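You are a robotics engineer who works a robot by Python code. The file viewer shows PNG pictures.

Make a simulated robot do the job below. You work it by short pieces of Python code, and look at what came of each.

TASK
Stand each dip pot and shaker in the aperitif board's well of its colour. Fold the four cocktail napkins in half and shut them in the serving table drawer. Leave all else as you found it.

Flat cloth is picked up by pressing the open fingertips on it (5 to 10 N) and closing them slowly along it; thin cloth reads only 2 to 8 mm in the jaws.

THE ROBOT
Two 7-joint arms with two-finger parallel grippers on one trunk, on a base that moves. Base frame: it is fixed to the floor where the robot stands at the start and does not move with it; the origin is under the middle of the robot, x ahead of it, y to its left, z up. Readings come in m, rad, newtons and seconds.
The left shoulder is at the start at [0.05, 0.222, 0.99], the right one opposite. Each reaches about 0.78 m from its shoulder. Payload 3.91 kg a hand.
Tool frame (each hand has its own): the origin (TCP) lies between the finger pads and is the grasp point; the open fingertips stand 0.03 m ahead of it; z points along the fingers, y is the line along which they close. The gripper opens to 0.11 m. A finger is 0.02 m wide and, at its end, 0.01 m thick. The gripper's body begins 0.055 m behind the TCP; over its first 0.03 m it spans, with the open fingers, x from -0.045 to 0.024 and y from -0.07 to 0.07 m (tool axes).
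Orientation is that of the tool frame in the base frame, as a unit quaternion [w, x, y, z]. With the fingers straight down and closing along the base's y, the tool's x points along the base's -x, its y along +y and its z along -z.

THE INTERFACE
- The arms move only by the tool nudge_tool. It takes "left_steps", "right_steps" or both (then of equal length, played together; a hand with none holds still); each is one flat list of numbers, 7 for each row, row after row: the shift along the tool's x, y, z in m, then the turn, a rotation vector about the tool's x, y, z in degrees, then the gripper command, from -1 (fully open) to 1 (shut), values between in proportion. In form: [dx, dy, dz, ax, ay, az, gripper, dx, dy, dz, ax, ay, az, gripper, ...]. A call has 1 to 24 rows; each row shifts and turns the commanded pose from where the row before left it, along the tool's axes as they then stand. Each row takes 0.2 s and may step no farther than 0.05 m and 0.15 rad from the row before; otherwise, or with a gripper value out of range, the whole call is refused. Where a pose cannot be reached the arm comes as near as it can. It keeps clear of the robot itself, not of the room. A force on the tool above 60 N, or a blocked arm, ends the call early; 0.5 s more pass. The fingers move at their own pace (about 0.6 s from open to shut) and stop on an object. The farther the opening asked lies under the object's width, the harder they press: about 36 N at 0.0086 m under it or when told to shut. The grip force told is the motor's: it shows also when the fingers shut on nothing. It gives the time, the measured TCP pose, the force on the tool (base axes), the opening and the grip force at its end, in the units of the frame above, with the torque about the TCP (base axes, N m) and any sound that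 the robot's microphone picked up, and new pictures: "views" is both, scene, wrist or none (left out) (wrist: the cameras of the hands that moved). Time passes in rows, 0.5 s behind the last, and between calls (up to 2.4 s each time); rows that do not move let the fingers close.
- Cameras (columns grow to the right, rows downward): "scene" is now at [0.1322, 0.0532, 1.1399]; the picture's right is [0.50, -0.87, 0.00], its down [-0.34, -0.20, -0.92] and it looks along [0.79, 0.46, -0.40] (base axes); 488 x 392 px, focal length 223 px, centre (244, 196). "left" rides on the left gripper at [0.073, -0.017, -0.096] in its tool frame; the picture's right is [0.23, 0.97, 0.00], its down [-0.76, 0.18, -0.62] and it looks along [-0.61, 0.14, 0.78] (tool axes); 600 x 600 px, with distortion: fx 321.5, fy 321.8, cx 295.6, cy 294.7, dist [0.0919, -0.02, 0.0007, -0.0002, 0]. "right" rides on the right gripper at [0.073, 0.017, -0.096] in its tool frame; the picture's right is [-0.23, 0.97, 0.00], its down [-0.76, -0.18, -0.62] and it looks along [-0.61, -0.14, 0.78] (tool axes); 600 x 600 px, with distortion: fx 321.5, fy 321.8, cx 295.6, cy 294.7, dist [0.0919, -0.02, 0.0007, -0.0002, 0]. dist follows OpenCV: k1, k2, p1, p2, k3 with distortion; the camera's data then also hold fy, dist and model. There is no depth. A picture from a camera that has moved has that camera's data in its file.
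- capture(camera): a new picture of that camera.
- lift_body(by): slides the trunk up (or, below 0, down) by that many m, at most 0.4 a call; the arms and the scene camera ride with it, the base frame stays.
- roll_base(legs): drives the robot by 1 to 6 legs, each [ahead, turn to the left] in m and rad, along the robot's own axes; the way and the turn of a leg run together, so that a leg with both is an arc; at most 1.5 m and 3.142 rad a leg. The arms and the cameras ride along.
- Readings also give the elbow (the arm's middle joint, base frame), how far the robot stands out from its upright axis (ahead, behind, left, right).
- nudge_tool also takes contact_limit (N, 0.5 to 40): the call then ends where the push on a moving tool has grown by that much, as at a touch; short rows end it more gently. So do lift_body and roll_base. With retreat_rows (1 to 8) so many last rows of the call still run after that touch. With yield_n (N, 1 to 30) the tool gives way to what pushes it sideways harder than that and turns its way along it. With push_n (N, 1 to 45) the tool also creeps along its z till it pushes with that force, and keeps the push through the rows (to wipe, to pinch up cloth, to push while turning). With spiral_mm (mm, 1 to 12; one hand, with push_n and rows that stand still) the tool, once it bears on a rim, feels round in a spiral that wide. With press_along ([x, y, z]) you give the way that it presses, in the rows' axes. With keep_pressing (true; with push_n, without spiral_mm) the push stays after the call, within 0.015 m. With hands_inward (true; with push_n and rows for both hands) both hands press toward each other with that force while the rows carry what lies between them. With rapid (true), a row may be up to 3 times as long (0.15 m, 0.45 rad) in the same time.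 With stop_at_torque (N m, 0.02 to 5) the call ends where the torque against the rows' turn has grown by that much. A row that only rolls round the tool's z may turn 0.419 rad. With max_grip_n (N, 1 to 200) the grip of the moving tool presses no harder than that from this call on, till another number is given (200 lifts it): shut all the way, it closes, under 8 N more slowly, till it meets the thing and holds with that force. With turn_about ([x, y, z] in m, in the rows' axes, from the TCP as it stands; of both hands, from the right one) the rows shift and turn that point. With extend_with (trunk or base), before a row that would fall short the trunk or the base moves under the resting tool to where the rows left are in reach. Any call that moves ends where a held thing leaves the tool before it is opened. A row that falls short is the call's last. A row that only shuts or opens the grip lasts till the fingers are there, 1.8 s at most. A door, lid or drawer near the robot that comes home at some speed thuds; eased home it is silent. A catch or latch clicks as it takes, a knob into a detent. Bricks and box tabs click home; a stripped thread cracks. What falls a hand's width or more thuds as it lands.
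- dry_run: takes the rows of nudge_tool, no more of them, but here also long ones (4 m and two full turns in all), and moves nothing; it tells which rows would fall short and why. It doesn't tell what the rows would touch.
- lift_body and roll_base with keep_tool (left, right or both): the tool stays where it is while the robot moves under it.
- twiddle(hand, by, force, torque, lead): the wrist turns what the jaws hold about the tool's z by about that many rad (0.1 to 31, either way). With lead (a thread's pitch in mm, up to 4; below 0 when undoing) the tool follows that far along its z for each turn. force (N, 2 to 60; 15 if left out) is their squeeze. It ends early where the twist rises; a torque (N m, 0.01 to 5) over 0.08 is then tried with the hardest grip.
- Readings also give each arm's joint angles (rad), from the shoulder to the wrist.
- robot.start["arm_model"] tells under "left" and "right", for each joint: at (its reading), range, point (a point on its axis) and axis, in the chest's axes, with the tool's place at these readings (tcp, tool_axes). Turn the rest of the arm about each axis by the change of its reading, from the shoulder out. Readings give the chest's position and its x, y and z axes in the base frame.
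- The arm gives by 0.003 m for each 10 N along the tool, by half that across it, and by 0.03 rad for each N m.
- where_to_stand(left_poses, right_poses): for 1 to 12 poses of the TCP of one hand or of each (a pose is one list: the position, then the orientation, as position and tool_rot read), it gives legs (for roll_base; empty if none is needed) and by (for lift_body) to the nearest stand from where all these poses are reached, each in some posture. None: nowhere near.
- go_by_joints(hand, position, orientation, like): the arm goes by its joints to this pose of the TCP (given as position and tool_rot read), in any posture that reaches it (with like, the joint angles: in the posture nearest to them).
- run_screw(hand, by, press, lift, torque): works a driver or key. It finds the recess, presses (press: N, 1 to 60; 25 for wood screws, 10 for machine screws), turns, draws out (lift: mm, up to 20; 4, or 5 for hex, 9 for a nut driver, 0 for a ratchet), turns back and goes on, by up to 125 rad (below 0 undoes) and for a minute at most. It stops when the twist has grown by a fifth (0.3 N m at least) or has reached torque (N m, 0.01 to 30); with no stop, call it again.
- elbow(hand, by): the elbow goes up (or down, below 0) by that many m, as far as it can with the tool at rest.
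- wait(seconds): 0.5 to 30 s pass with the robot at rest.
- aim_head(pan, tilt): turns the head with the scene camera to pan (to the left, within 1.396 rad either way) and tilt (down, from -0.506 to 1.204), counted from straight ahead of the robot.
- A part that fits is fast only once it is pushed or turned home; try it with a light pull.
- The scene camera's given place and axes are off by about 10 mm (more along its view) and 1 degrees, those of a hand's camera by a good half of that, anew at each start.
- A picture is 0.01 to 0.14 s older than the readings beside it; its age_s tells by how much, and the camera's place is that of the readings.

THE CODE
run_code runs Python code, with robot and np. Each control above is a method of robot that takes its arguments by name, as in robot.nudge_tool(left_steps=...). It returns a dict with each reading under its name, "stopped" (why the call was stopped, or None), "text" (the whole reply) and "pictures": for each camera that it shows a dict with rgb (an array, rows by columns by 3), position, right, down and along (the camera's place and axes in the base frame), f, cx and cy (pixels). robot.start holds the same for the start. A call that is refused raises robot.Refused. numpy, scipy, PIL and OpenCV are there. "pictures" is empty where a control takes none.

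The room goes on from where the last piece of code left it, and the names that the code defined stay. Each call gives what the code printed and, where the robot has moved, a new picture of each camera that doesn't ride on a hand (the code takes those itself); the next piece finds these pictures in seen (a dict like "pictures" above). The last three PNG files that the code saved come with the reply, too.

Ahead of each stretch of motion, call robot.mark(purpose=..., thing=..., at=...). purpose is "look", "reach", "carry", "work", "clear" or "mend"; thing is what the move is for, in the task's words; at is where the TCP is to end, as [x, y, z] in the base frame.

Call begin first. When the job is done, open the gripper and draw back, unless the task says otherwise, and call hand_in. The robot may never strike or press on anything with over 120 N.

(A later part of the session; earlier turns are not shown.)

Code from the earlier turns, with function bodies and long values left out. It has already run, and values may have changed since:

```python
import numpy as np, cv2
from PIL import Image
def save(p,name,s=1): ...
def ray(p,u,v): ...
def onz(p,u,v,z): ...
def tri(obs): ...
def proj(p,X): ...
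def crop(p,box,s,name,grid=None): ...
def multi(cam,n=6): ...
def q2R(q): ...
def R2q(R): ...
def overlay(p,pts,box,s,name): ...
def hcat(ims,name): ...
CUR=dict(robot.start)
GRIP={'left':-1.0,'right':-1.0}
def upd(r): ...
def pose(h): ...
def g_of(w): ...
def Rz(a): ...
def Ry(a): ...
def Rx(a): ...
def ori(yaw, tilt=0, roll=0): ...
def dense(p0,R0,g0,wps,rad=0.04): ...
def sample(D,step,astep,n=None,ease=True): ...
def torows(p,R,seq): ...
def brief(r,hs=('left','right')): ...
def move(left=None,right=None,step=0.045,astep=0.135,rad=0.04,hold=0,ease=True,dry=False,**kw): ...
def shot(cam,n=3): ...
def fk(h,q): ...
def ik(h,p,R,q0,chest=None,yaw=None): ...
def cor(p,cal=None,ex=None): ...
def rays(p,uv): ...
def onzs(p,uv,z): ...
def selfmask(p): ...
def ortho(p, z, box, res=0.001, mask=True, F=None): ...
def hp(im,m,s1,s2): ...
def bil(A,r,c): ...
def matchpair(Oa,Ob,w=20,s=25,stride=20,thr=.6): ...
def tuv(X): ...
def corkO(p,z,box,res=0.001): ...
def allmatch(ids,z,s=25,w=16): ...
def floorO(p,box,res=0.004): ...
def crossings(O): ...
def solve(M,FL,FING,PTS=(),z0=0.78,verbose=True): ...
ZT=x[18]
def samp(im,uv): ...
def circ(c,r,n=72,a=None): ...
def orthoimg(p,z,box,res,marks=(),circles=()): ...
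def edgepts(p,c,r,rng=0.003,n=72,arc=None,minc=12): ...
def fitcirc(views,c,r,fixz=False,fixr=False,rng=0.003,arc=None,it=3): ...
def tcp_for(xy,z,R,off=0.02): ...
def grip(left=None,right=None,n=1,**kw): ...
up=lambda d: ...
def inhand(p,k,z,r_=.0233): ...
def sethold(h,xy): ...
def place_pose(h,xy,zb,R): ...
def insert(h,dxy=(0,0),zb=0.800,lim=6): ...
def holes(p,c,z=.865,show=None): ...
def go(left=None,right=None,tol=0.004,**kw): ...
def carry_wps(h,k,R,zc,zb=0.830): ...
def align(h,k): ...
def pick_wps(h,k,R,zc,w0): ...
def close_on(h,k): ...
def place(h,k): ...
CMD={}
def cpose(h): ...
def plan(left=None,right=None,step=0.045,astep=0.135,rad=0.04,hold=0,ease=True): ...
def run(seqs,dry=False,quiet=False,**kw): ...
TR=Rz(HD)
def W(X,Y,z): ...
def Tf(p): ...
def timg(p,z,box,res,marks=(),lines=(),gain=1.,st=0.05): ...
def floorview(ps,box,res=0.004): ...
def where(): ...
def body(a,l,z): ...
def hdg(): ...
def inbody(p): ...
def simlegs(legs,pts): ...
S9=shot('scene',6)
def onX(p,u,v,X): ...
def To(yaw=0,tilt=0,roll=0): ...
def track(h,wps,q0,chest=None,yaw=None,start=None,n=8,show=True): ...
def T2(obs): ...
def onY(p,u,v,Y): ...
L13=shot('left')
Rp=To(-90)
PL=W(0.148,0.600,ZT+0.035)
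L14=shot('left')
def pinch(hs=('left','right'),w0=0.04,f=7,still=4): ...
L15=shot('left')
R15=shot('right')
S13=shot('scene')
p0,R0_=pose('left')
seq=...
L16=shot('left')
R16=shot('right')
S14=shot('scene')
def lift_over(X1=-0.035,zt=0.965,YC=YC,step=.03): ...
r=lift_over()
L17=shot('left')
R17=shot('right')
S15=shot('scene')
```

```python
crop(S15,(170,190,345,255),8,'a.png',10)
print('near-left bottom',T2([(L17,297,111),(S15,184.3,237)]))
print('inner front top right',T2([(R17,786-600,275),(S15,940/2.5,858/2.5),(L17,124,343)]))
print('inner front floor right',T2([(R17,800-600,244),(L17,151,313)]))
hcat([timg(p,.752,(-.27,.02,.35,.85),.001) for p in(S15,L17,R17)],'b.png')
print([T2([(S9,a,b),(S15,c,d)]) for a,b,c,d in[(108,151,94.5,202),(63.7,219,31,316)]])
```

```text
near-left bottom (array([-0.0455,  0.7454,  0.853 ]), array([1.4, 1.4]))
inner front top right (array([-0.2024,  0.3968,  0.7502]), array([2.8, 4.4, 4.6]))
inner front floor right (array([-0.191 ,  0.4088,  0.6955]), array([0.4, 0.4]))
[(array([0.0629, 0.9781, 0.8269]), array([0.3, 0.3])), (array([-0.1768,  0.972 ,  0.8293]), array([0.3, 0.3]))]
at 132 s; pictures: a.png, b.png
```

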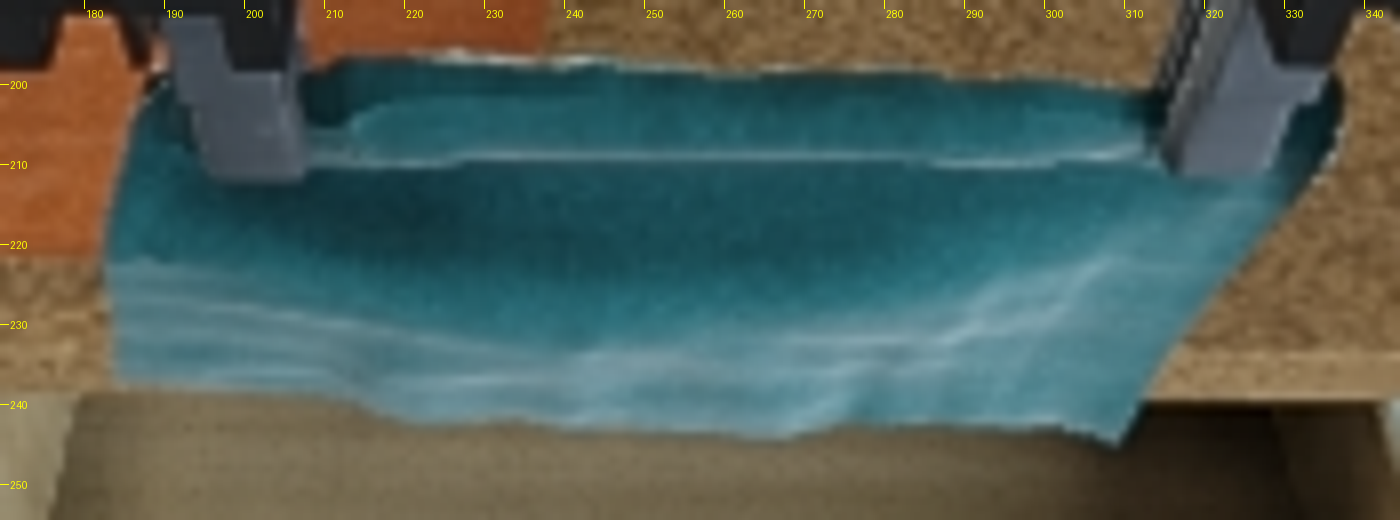

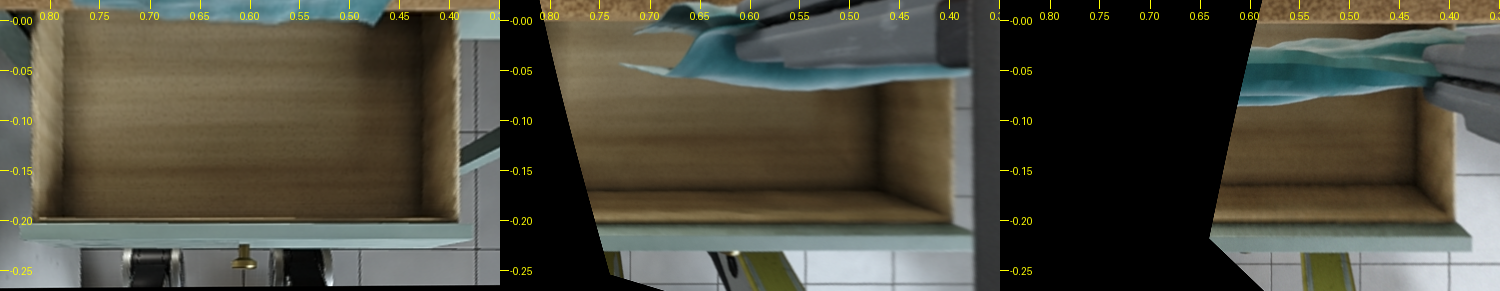

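```python
def lay(zf,Xe=-0.16,X1=-0.033,hang=0.112,ztip=0.014,step=.02):
    a,b=Tf(pose('left')[0]),Tf(pose('right')[0]); w={}
    for h,q in(('left',a),('right',b)):
        w[h]=[(W(X1,q[1],zf+hang+.03+.004),Rp,None,.015),(W(X1-.042,q[1],zf+hang+.03-.028),Rp,None,.02),(W(Xe+.012,q[1],zf+.03+ztip+.005),Rp,None,.01),(W(Xe,q[1],zf+.03+ztip),Rp)]
    return go(**w,step=step,tol=.006)
robot.mark(purpose='carry',thing='teal cocktail napkin',at=W(-0.16,0.70,0.724).tolist())
r=lay(0.68)
L18=shot('left');R18=shot('right');S16=shot('scene')
hcat([Image.fromarray(L18['rgb']),Image.fromarray(R18['rgb'])],'a.png');save(S16,'b.png',2.5)
print(Tf(pose('left')[0]),Tf(pose('right')[0]),Tf(CUR['left_elbow']))
hcat([timg(p,.685,(-.22,.05,.43,.8),.0007) for p in(S16,L18,R18)],'c.png')
```

```text
17 rows every row is in reach
t 136.1 stopped: None
  left [1.0871, 0.6095, 0.7237] F [-2.5, -1.1, 3.3] open 0.0022 gf 9.9 elbow [1.368, 0.648, 0.966] q [0.993, 0.545, -1.827, 2.175, 0.84, -1.44, 0.164]
  right [0.8964, 0.5624, 0.7235] F [2.4, -2.1, -0.5] open 0.0019 gf 21.7 elbow [0.633, 0.467, 0.985] q [1.031, 0.689, -1.885, 2.246, -2.32, 1.363, 0.138]
  > left joints allow a turn about the tool's z of: [3.665, -3.84]
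  > right joints allow a turn about the tool's z of: [3.665, -3.665]
   left 17 rows; err mm [ 1.3 -1.4 -0.3] deg 0.37
   right 17 rows; err mm [ 0.5  0.3 -0.5] deg 0.53
[-0.1583  0.7038  0.7237] [-0.1602  0.5074  0.7235] [-0.1258  0.9854  0.966 ]
at 136 s; pictures: scene, a.png, b.png, c.png
```

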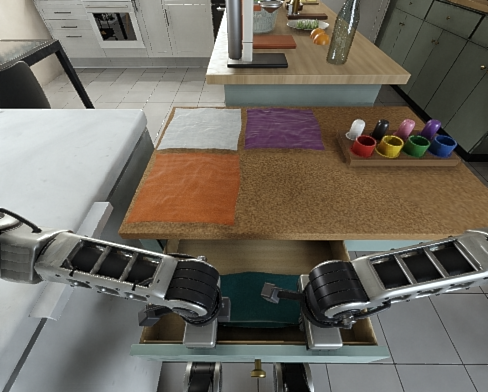

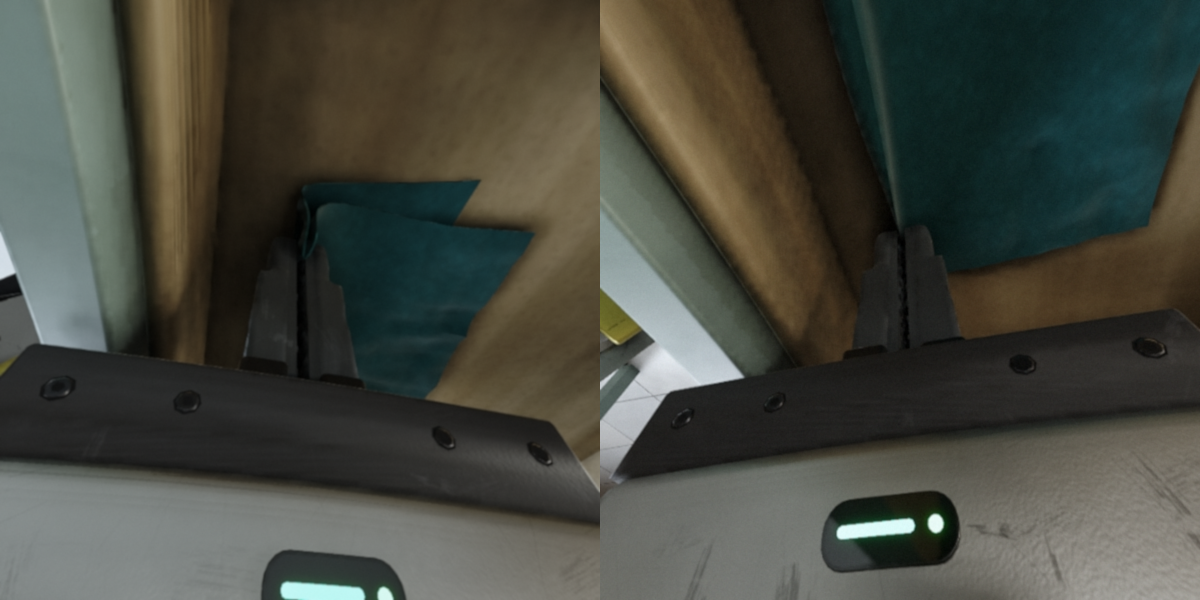

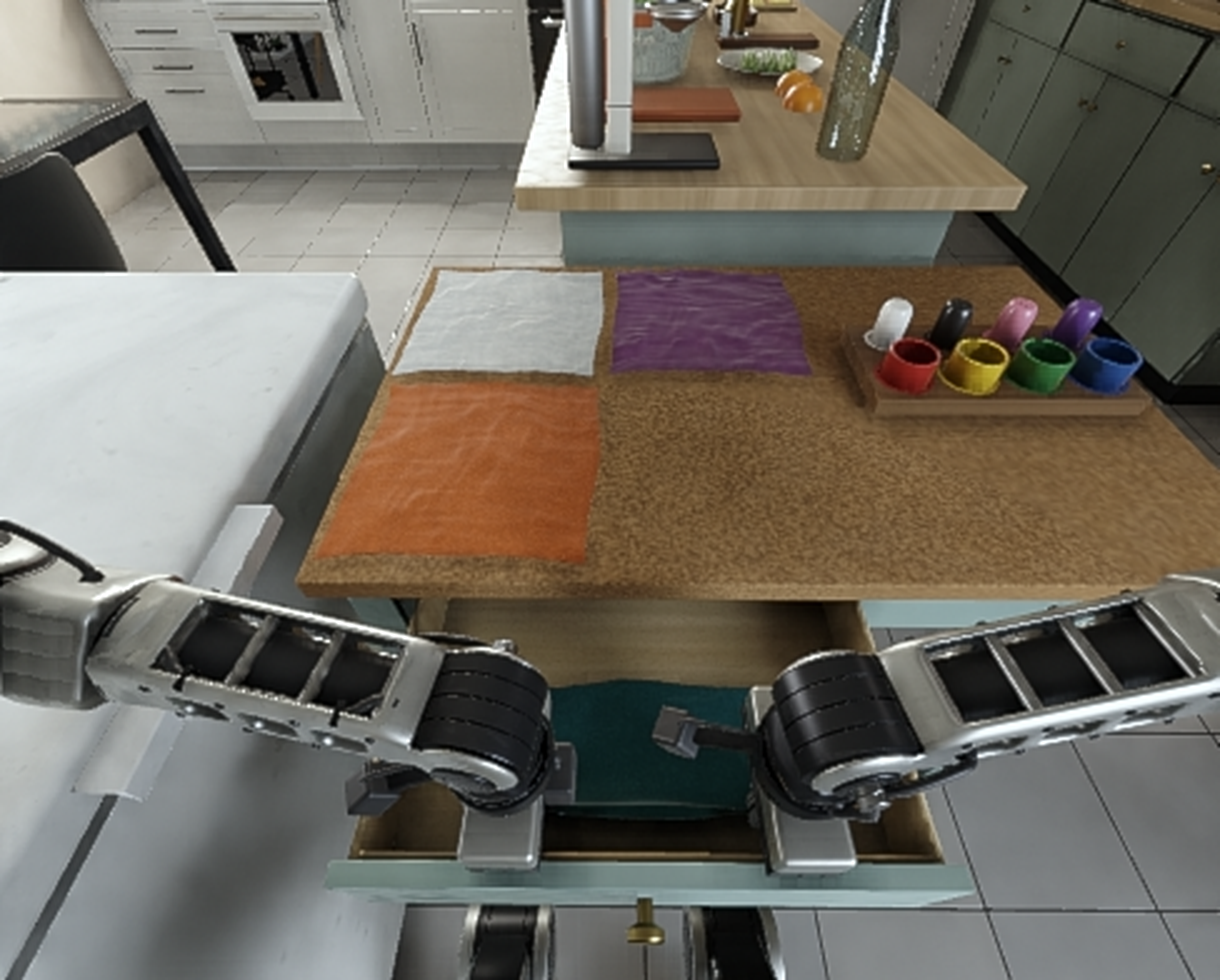

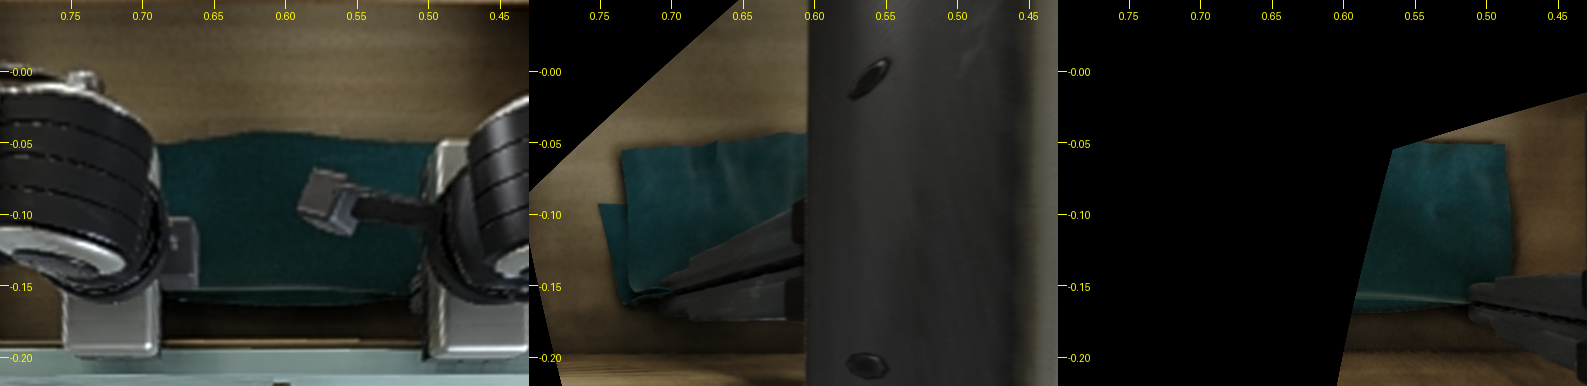

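```python
robot.mark(purpose='mend',thing='teal cocktail napkin',at=W(-0.075,0.70,0.724).tolist())
a,b=Tf(pose('left')[0]),Tf(pose('right')[0])
r=go(**{h:[(W(-0.174,q[1],0.838),Rp)] for h,q in(('left',a),('right',b))},step=.022,tol=.006)
L19=shot('left');R19=shot('right');S17=shot('scene')
hcat([Image.fromarray(L19['rgb']),Image.fromarray(R19['rgb'])],'a.png');save(S17,'b.png',2)
```

```text
7 rows right hand would fall short: row 7 (row 7: joint 4 at its end (1 is at the shoulder); short by 0.006 m and 0.0 rad; the last pose is in reach with the trunk moved by 0.05 m; with extend_with the robot looks for a place from which the rows are in reach)
Traceback (most recent call last):
  File "code54", line 4, in <module>
    r=go(**{h:[(W(-0.174,q[1],0.838),Rp)] for h,q in(('left',a),('right',b))},step=.022,tol=.006)
  File "code24", line 6, in go
    assert 'every row is in reach' in d['text']
           ^^^^^^^^^^^^^^^^^^^^^^^^^^^^^^^^^^^^
AssertionError
at 136 s; pictures: scene
```

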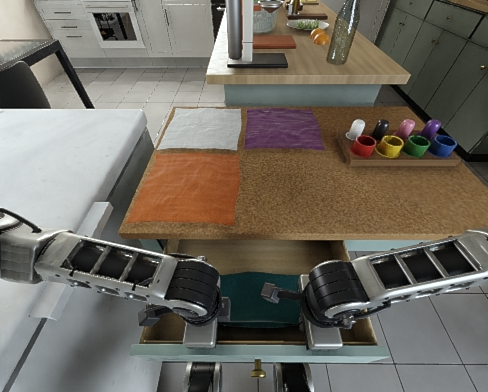

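```python
def Rlean(deg,R=None): return TR@Ry(-deg)@TR.T@(Rp if R is None else R)
def tipp(X,Y,z,R): return W(X,Y,z)-R[:,2]*0.03
Rm7=Rlean(-7)
r=go(**{h:[(tipp(-0.174,q[1],0.806,Rm7),Rm7)] for h,q in(('left',a),('right',b))},step=.022,tol=.006)
L19=shot('left');R19=shot('right');S17=shot('scene')
hcat([Image.fromarray(L19['rgb']),Image.fromarray(R19['rgb'])],'a.png');save(S17,'b.png',2)
```

```text
7 rows every row is in reach
t 138.0 stopped: None
  left [1.0851, 0.6201, 0.836] F [-4.3, -2.0, 0.9] open 0.0022 gf 9.6 elbow [1.378, 0.627, 1.013] q [1.18, 0.564, -1.606, 2.368, 1.281, -1.613, 0.222]
  right [0.8939, 0.572, 0.8355] F [2.4, -0.3, -2.2] open 0.0019 gf 21.9 elbow [0.629, 0.447, 1.037] q [1.248, 0.726, -1.679, 2.445, -1.854, 1.527, 0.164]
  > left joints allow a turn about the tool's z of: [3.316, -2.967]
  > right joints allow a turn about the tool's z of: [2.967, -3.142]
   left 7 rows; err mm [ 1.  -1.   0.2] deg 0.23
   right 7 rows; err mm [ 0.  -0.3 -0.3] deg 0.45
at 139 s; pictures: scene, a.png, b.png
```

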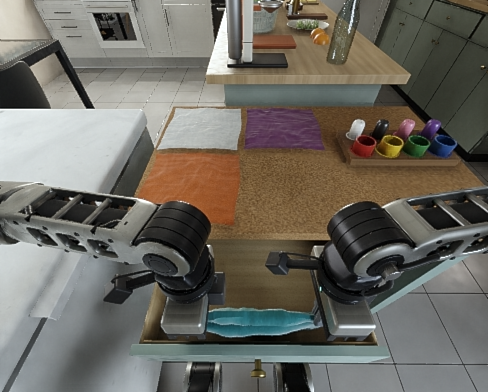

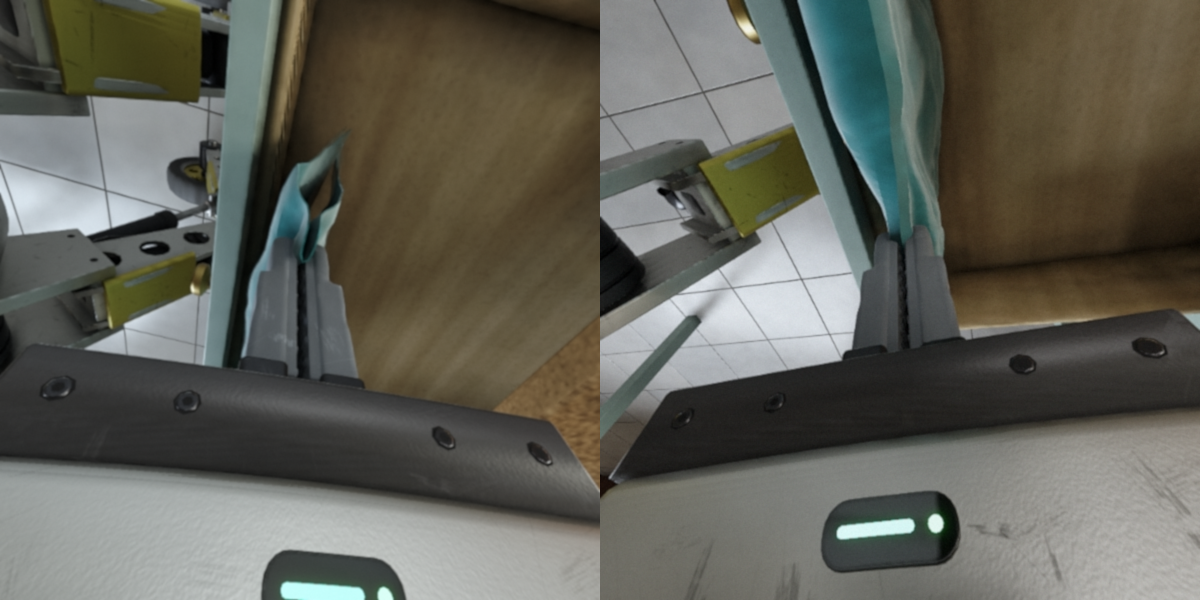

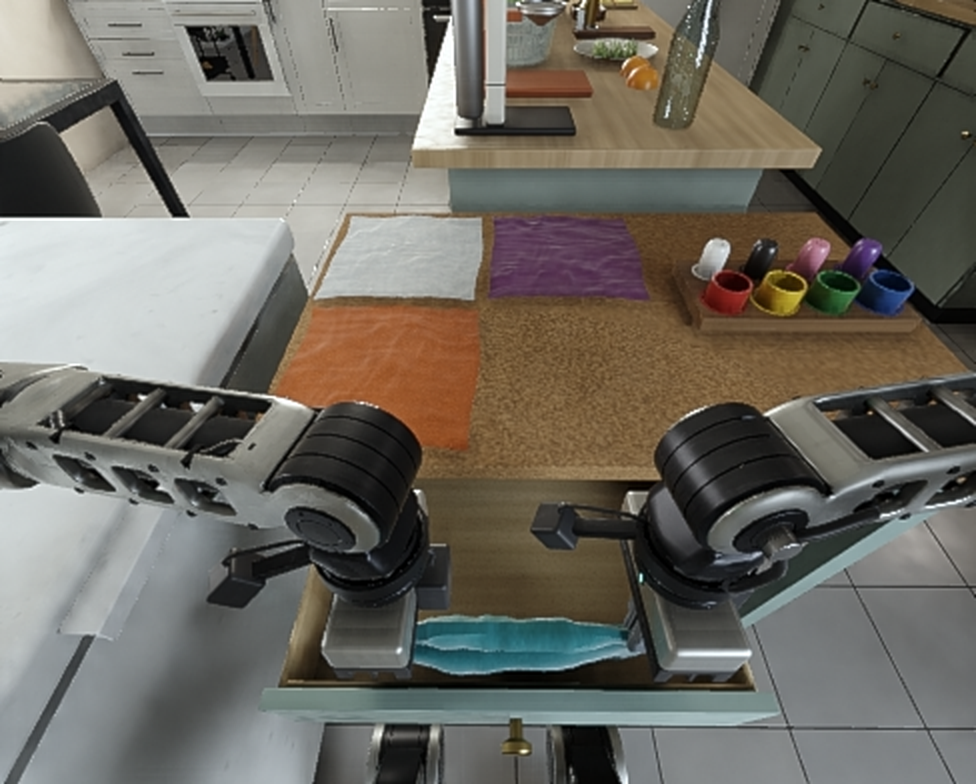

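```python
def laypath(pts,step=.02):
    a,b=Tf(pose('left')[0]),Tf(pose('right')[0]); w={}
    for h,q in(('left',a),('right',b)):
        w[h]=[(tipp(X,q[1],z,Rlean(l)),Rlean(l),None,.015) for X,z,l in pts]
    return go(**w,step=step,tol=.006)
r=laypath([(-0.172,0.792,-7),(-0.13,0.764,-2),(-0.07,0.70,6),(-0.058,0.694,7)])
L20=shot('left');R20=shot('right');S18=shot('scene')
hcat([Image.fromarray(L20['rgb']),Image.fromarray(R20['rgb'])],'a.png');save(S18,'b.png',2)
hcat([timg(p,.685,(-.22,.05,.43,.8),.0007,gain=1.6) for p in(S18,L20,R20)],'c.png')
```

```text
10 rows every row is in reach
t 141.5 stopped: None
  left [1.1126, 0.5149, 0.7238] F [-2.0, -2.0, 1.0] open 0.0022 gf 9.3 elbow [1.369, 0.636, 0.983] q [1.068, 0.538, -1.751, 1.969, 0.864, -1.36, -0.026]
  right [0.9216, 0.4673, 0.7232] F [1.2, 0.3, -1.1] open 0.0019 gf 21.3 elbow [0.644, 0.453, 1.003] q [1.124, 0.66, -1.822, 2.03, -2.264, 1.281, -0.031]
  > left joints allow a turn about the tool's z of: [3.491, -4.014]
  > right joints allow a turn about the tool's z of: [3.84, -3.316]
   left 10 rows; err mm [ 0.8 -1.1  0. ] deg 0.37
   right 10 rows; err mm [ 0.7  0.3 -0.6] deg 0.45
at 141 s; pictures: scene, a.png, b.png, c.png
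```

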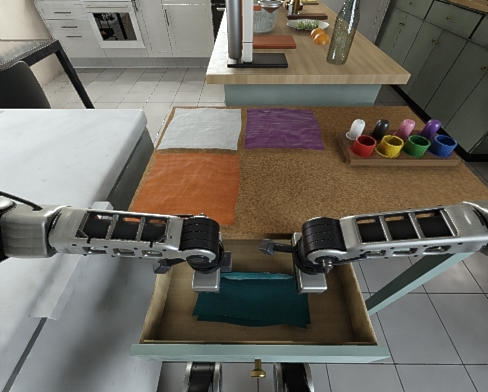

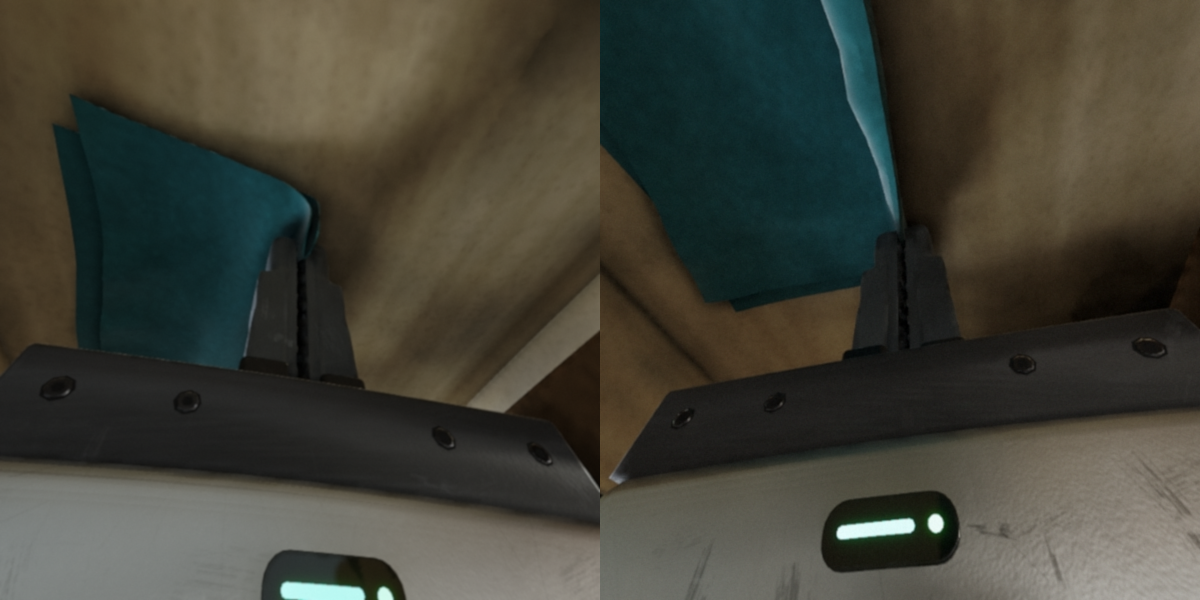

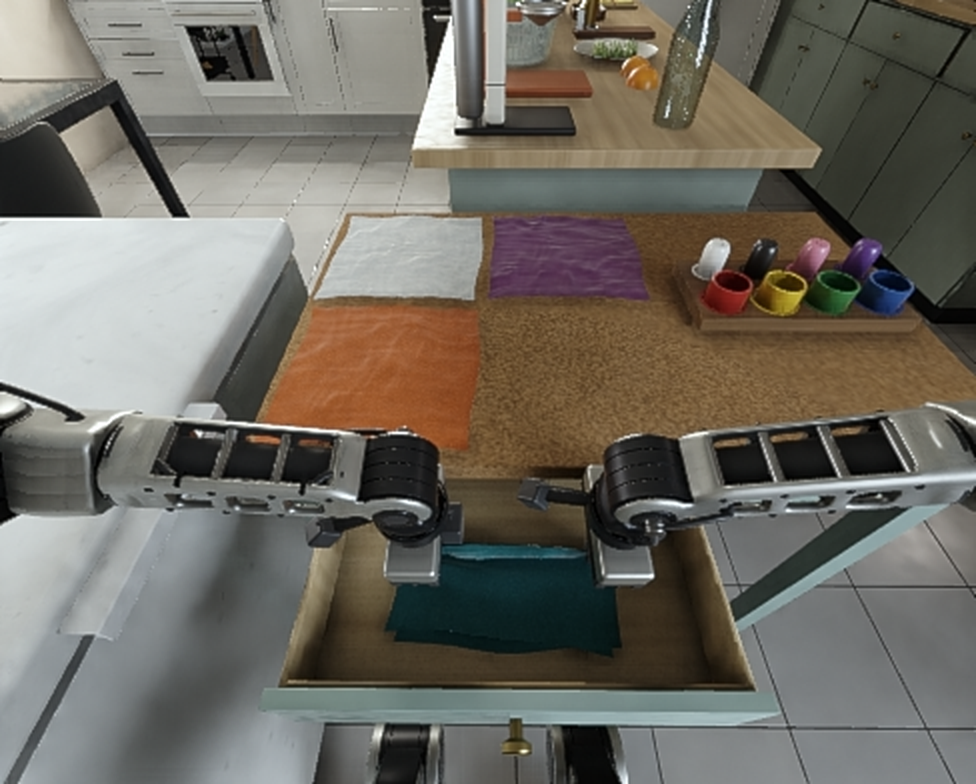

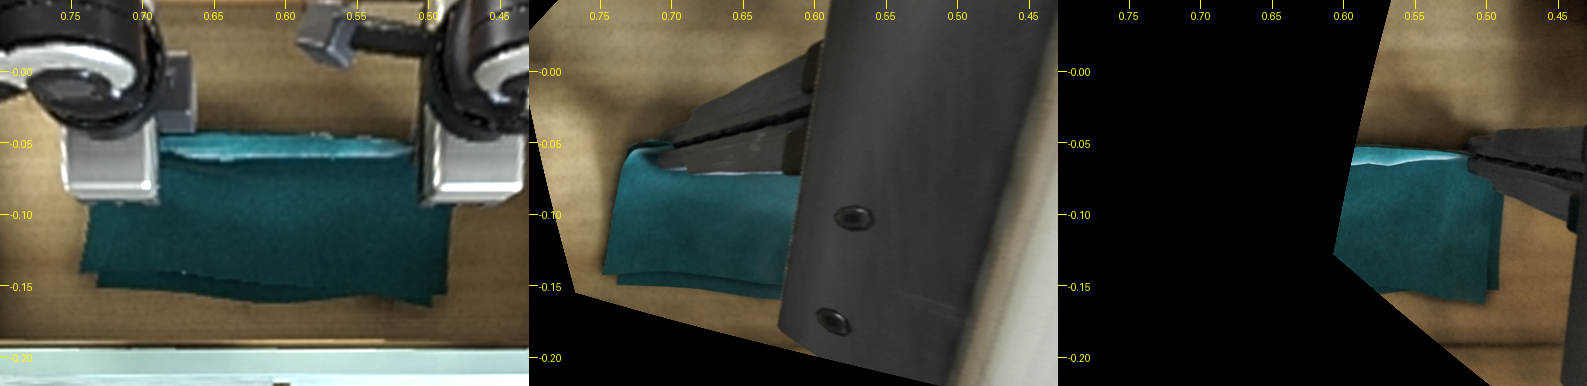

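```python
S18=shot('scene',6)
hcat([timg(p,ZT+.003,(-.02,.32,.6,.96),.0007) for p in(S18,L13,L17)],'a.png')
timg(S18,ZT+.003,(.26,.6,.33,.96),.0006).save('b.png')
```

```text
at 141 s; pictures: a.png, b.png
```

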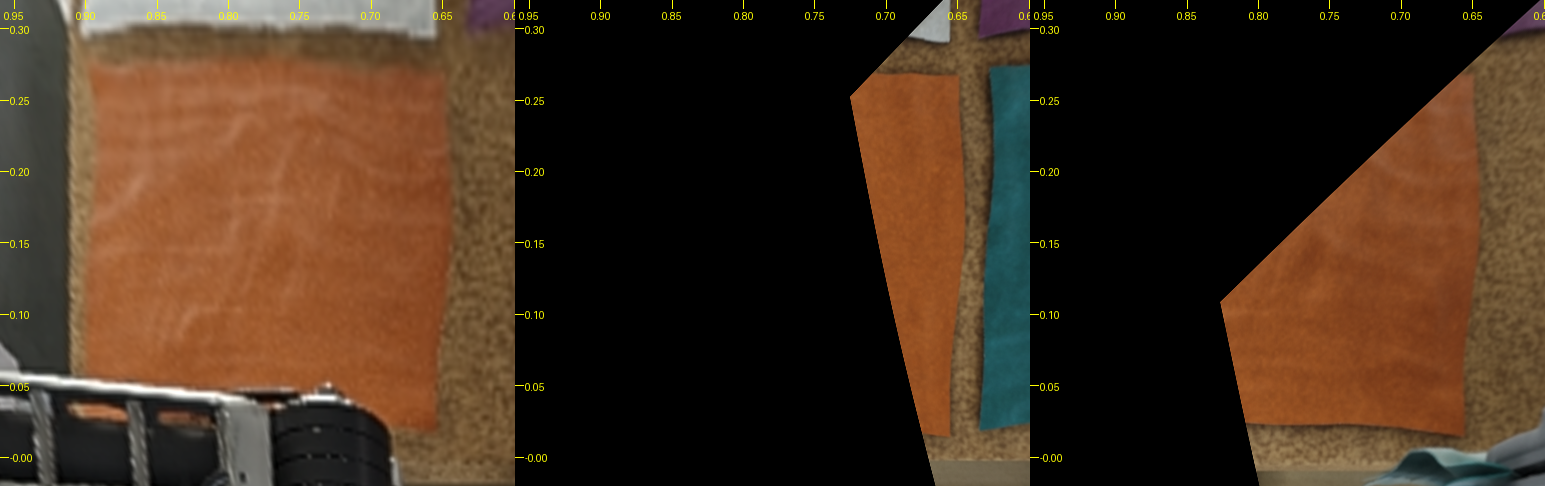

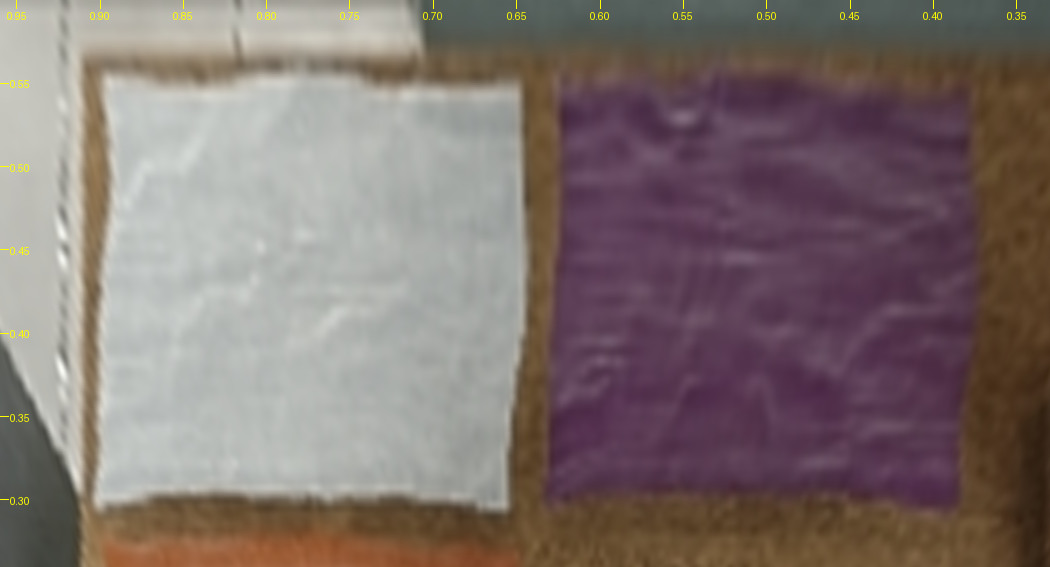

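```python
def release(w=0.024):
    r=grip(left=w,right=w); return r
def to_pinch(pl,pr,w0=.045,first=True,Rl=None,Rr=None):
    w={}
    for h,q,R in(('left',pl,Rl),('right',pr,Rr)):
        R=Rp if R is None else R
        p0,R0_=cpose(h); P_=tipp(q[0],q[1],ZT+0.005,R)
        w[h]=([(np.r_[p0[:2],0.885],R0_,GRIP[h],.045)] if first else [])+[(P_+up(.045),R,g_of(w0),.035),(P_,R)]
    return w
robot.mark(purpose='clear',thing='teal cocktail napkin',at=(pose('left')[0]+up(.15)).tolist())
w=to_pinch((0.154,0.869),(0.149,0.674))
d=move(**w,step=.04,dry=True)
assert 'every row is in reach' in d['text']
release(); w=to_pinch((0.154,0.869),(0.149,0.674))
robot.mark(purpose='reach',thing='orange cocktail napkin',at=w['left'][-1][0].tolist())
r=go(**w,step=.04)
L21=shot('left');R21=shot('right');S19=shot('scene')
hcat([timg(p,ZT+.003,(-.02,.32,.6,.96),.0007,marks=[(0.154,0.869),(0.149,0.674)]) for p in(L21,R21)],'a.png')
timg(S19,.685,(-.22,.05,.38,.83),.0005,gain=1.6).save('b.png')
```

```text
13 rows every row is in reach
t 142.0 stopped: None
  left [1.1139, 0.5153, 0.7236] F [-1.2, -1.4, 2.0] open 0.0242 gf 0.0 elbow [1.369, 0.6369, 0.983] q [1.068, 0.543, -1.751, 1.97, 0.864, -1.358, -0.026]
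  right [0.9208, 0.4669, 0.7232] F [0.1, -0.5, -1.3] open 0.024 gf 0.1 elbow [0.643, 0.454, 1.003] q [1.124, 0.661, -1.822, 2.03, -2.264, 1.279, -0.033]
  > left joints allow a turn about the tool's z of: [3.491, -4.014]
  > right joints allow a turn about the tool's z of: [3.84, -3.316]
13 rows every row is in reach
t 145.1 stopped: None
  left [1.3257, 0.3465, 0.8353] F [-1.2, -1.2, 3.2] open 0.0442 gf 0.0 elbow [1.394, 0.626, 1.059] q [1.344, 0.623, -1.482, 1.194, 1.41, -1.459, -1.011]
  right [1.1358, 0.3054, 0.8327] F [-0.5, -0.8, -0.6] open 0.0449 gf 0.0 elbow [0.891, 0.453, 1.061] q [1.384, -0.176, -1.566, 0.648, -1.707, 1.449, -0.735]
  > left joints allow a turn about the tool's z of: [1.92, -4.014]
  > right joints allow a turn about the tool's z of: [3.665, -2.269]
   left 13 rows; err mm [ 0.9 -1.6  1.5] deg 0.36
   right 13 rows; err mm [ 1.1  1.  -1.1] deg 0.41
at 145 s; pictures: scene, a.png, b.png
```

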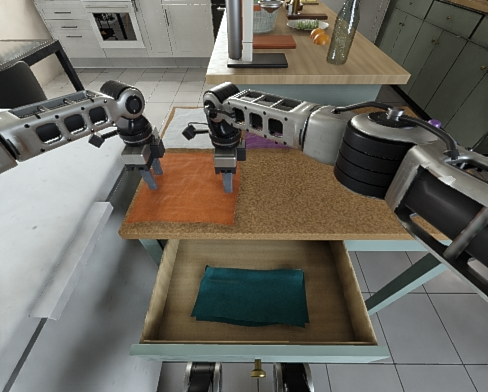

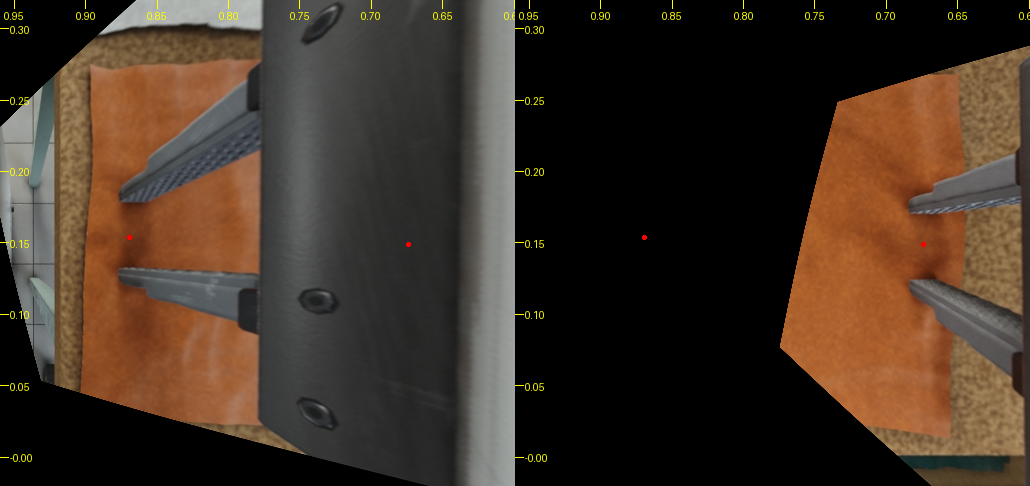

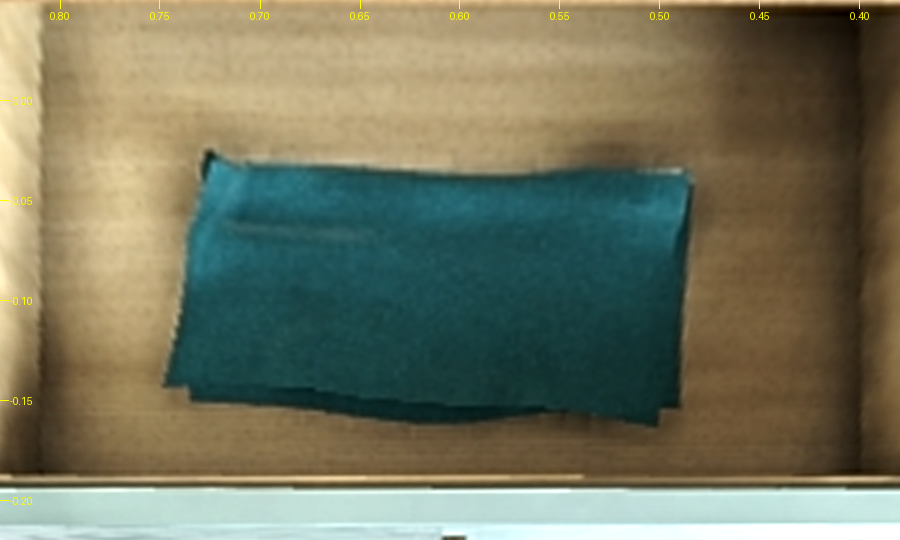

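```python
robot.mark(purpose='work',thing='orange cocktail napkin',at=(pose('left')[0]-up(.004)).tolist())
r=pinch(w0=.045,f=10,still=3)
L22=shot('left');R22=shot('right');S20=shot('scene')
hcat([timg(p,ZT+.003,(-.02,.32,.6,.96),.0007) for p in(S20,L22,R22)],'a.png')
hcat([Image.fromarray(L22['rgb']),Image.fromarray(R22['rgb'])],'b.png')
```

```text
t 149.4 stopped: stopped in row 4 (right hand): the held thing left the tool; the commanded pose is now the measured one
  left [1.325, 0.3463, 0.8312] F [0.2, 0.1, 3.4] open 0.0401 gf 0.1 elbow [1.392, 0.624, 1.057] q [1.337, 0.613, -1.48, 1.18, 1.408, -1.461, -1.016]
  right [1.1358, 0.3044, 0.8314] F [-1.9, 0.7, 0.9] open 0.0398 gf 0.0 elbow [0.892, 0.454, 1.06] q [1.382, -0.18, -1.567, 0.641, -1.71, 1.443, -0.737]
  > left joints allow a turn about the tool's z of: [1.92, -4.014]
  > right joints allow a turn about the tool's z of: [3.665, -2.269]
  > stopped in row 4 (right hand): the held thing left the tool; the commanded pose is now the measured one
[array([0.1557, 0.8688, 0.8312]), array([0.1493, 0.6751, 0.8314])]
at 149 s; pictures: scene, a.png, b.png
```

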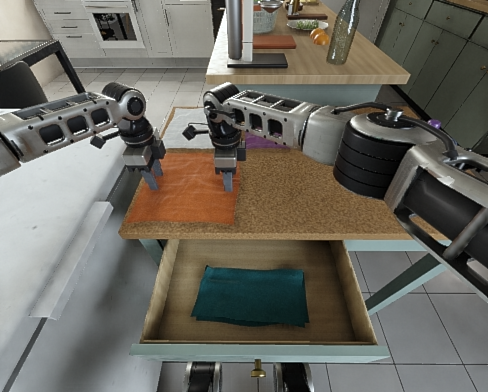

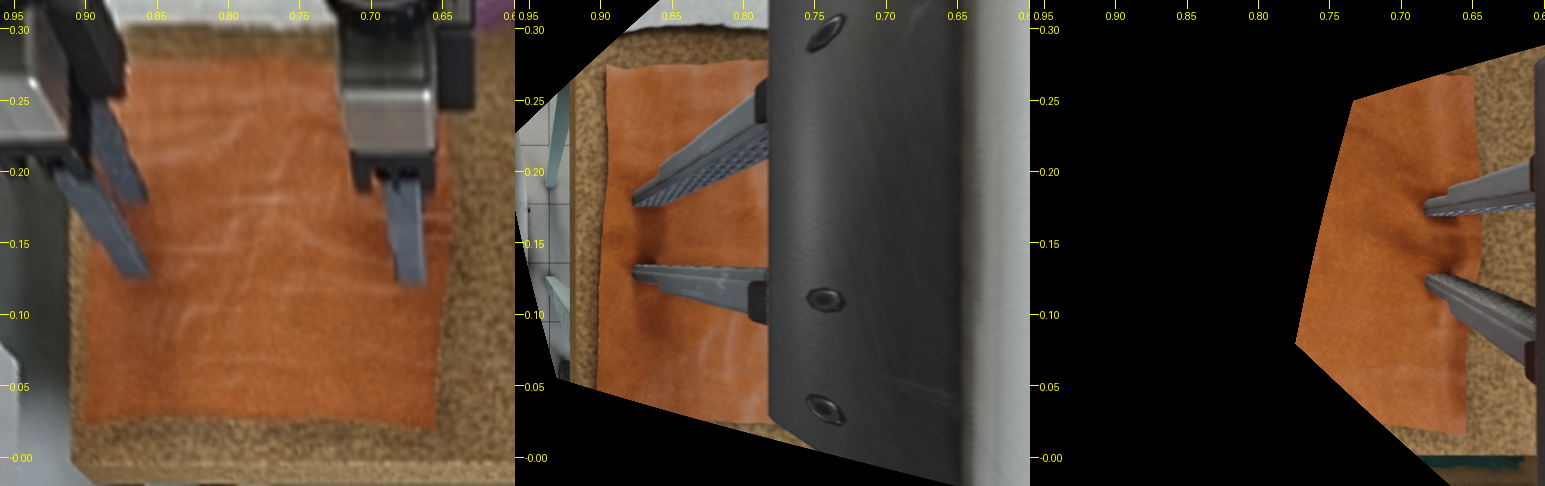

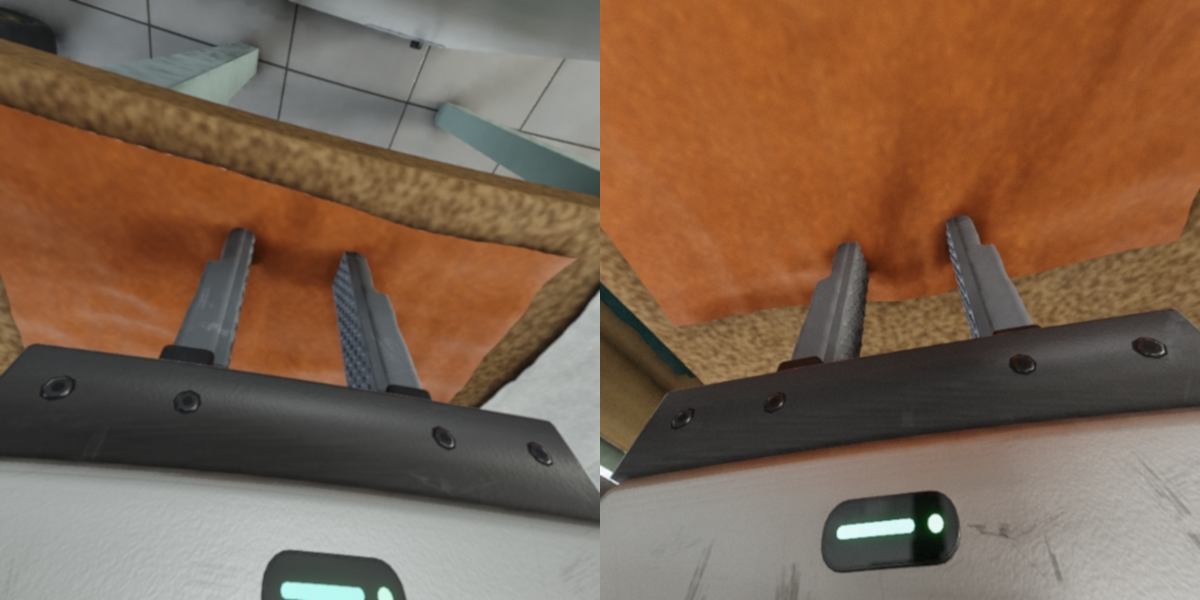

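```python
r=pinch(w0=.04,f=9.5,still=2)
L22=shot('left');R22=shot('right');S20=shot('scene')
hcat([timg(p,ZT+.003,(-.02,.32,.6,.96),.0007) for p in(S20,L22,R22)],'a.png')
hcat([Image.fromarray(L22['rgb']),Image.fromarray(R22['rgb'])],'b.png')
```

```text
t 151.5 stopped: None
  left [1.3247, 0.3461, 0.8312] F [2.6, -1.6, 7.9] open 0.0019 gf 29.2 elbow [1.391, 0.624, 1.056] q [1.333, 0.613, -1.478, 1.18, 1.4, -1.456, -1.012]
  right [1.1363, 0.3047, 0.8313] F [-3.3, 2.7, 10.9] open 0.0082 gf 30.2 elbow [0.894, 0.455, 1.06] q [1.381, -0.187, -1.569, 0.627, -1.71, 1.442, -0.74]
  > left joints allow a turn about the tool's z of: [1.92, -4.014]
  > right joints allow a turn about the tool's z of: [3.665, -2.269]
[array([0.1559, 0.8684, 0.8312]), array([0.1491, 0.6756, 0.8313])]
at 152 s; pictures: scene, a.png, b.png
```

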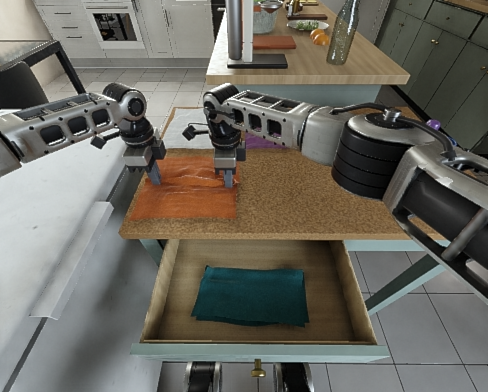

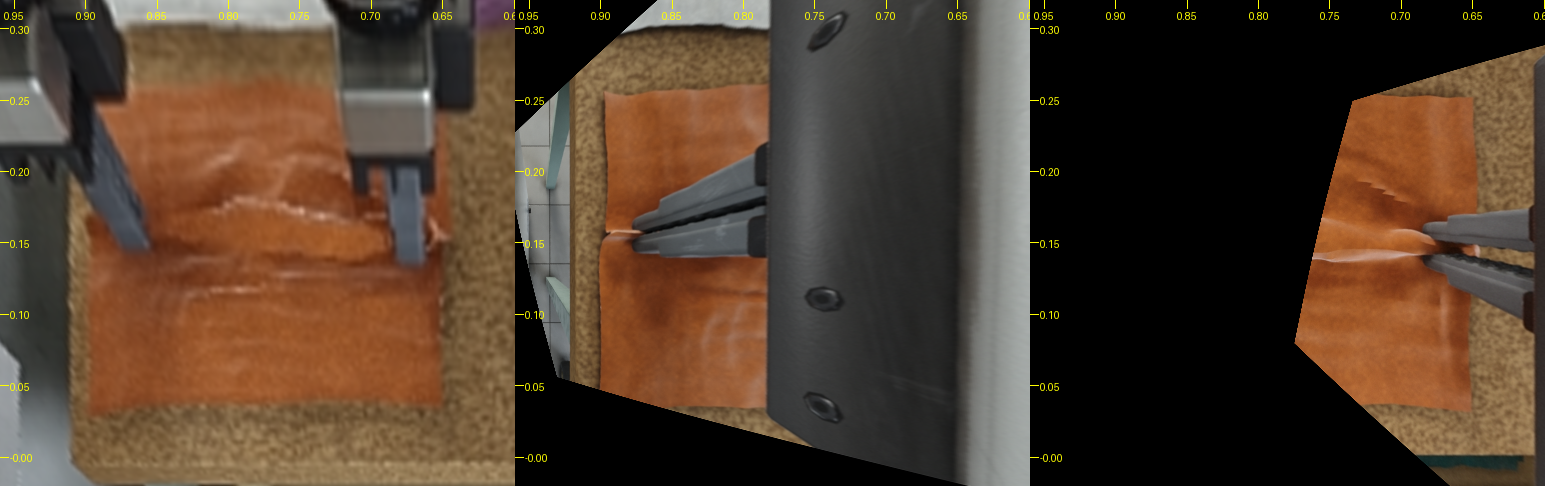

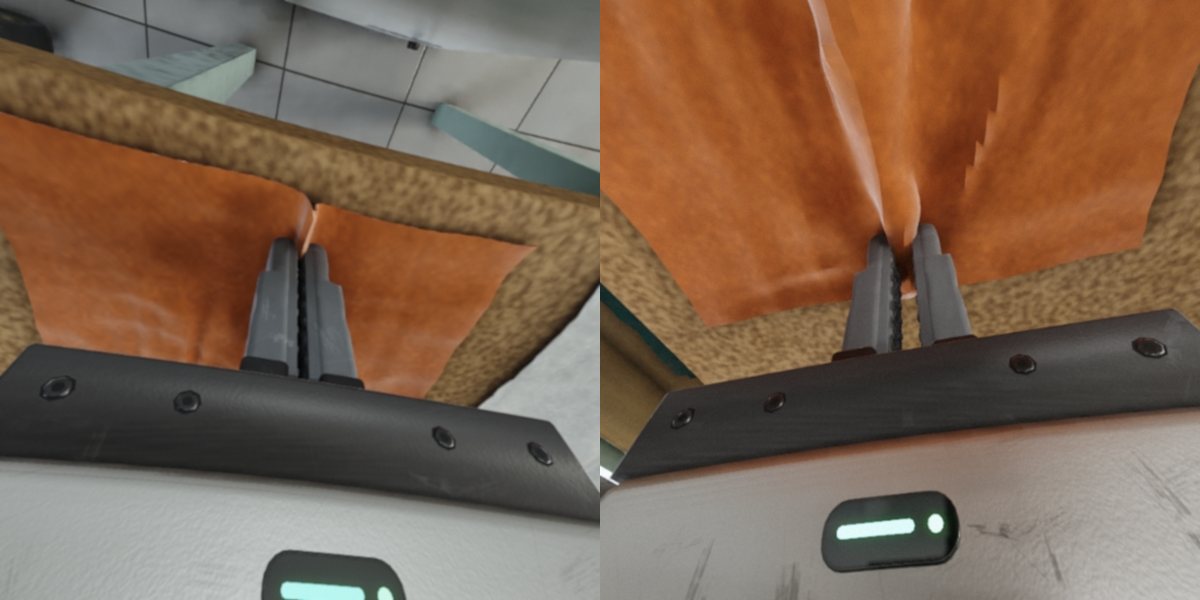

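```python
def relieve():
    a={h+'_steps':[0,0,-0.003,0,0,0,1, 0,0,-0.001,0,0,0,1] for h in('left','right')}
    r=upd(robot.nudge_tool(**a)); CMD.clear(); brief(r); return r
r=relieve()
assert min(r['left_opening'],r['right_opening'])>0.001
robot.mark(purpose='work',thing='orange cocktail napkin',at=W(-0.045,0.70,0.965).tolist())
r=lift_over(X1=-0.045,zt=0.967,YC=0.607,step=.032); CMD.clear()
L23=shot('left');R23=shot('right');S21=shot('scene')
hcat([Image.fromarray(L23['rgb']),Image.fromarray(R23['rgb'])],'a.png');save(S21,'b.png',2)
print(Tf(pose('left')[0]),Tf(pose('right')[0]))
```

```text
t 152.3 stopped: None
  left [1.3249, 0.3459, 0.8312] F [0.6, -1.6, 2.9] open 0.0019 gf 29.9 elbow [1.392, 0.624, 1.056] q [1.335, 0.613, -1.477, 1.182, 1.403, -1.461, -1.014]
  right [1.1363, 0.3048, 0.8314] F [-1.3, -0.1, 2.5] open 0.0079 gf 30.5 elbow [0.892, 0.454, 1.06] q [1.382, -0.178, -1.569, 0.644, -1.71, 1.442, -0.731]
  > left joints allow a turn about the tool's z of: [1.92, -4.014]
  > right joints allow a turn about the tool's z of: [3.665, -2.269]
14 rows every row is in reach
t 155.5 stopped: None
  left [1.116, 0.5003, 0.9704] F [-1.1, -1.2, 2.1] open 0.0019 gf 30.2 elbow [1.381, 0.605, 1.11] q [1.543, 0.552, -1.374, 2.073, 1.639, -1.74, -0.059]
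  right [0.9276, 0.4503, 0.9692] F [2.6, -0.9, -0.1] open 0.0079 gf 29.8 elbow [0.643, 0.431, 1.113] q [1.553, 0.689, -1.384, 2.131, -1.485, 1.724, -0.115]
  > left joints allow a turn about the tool's z of: [2.793, -2.967]
  > right joints allow a turn about the tool's z of: [3.142, -2.793]
   left 14 rows; err mm [1.  0.7 0.4] deg 0.19
   right 14 rows; err mm [-0.5 -1.3 -0.8] deg 0.27
[-0.0454  0.7046  0.9704] [-0.0438  0.5097  0.9692]
at 156 s; pictures: scene, a.png, b.png
```

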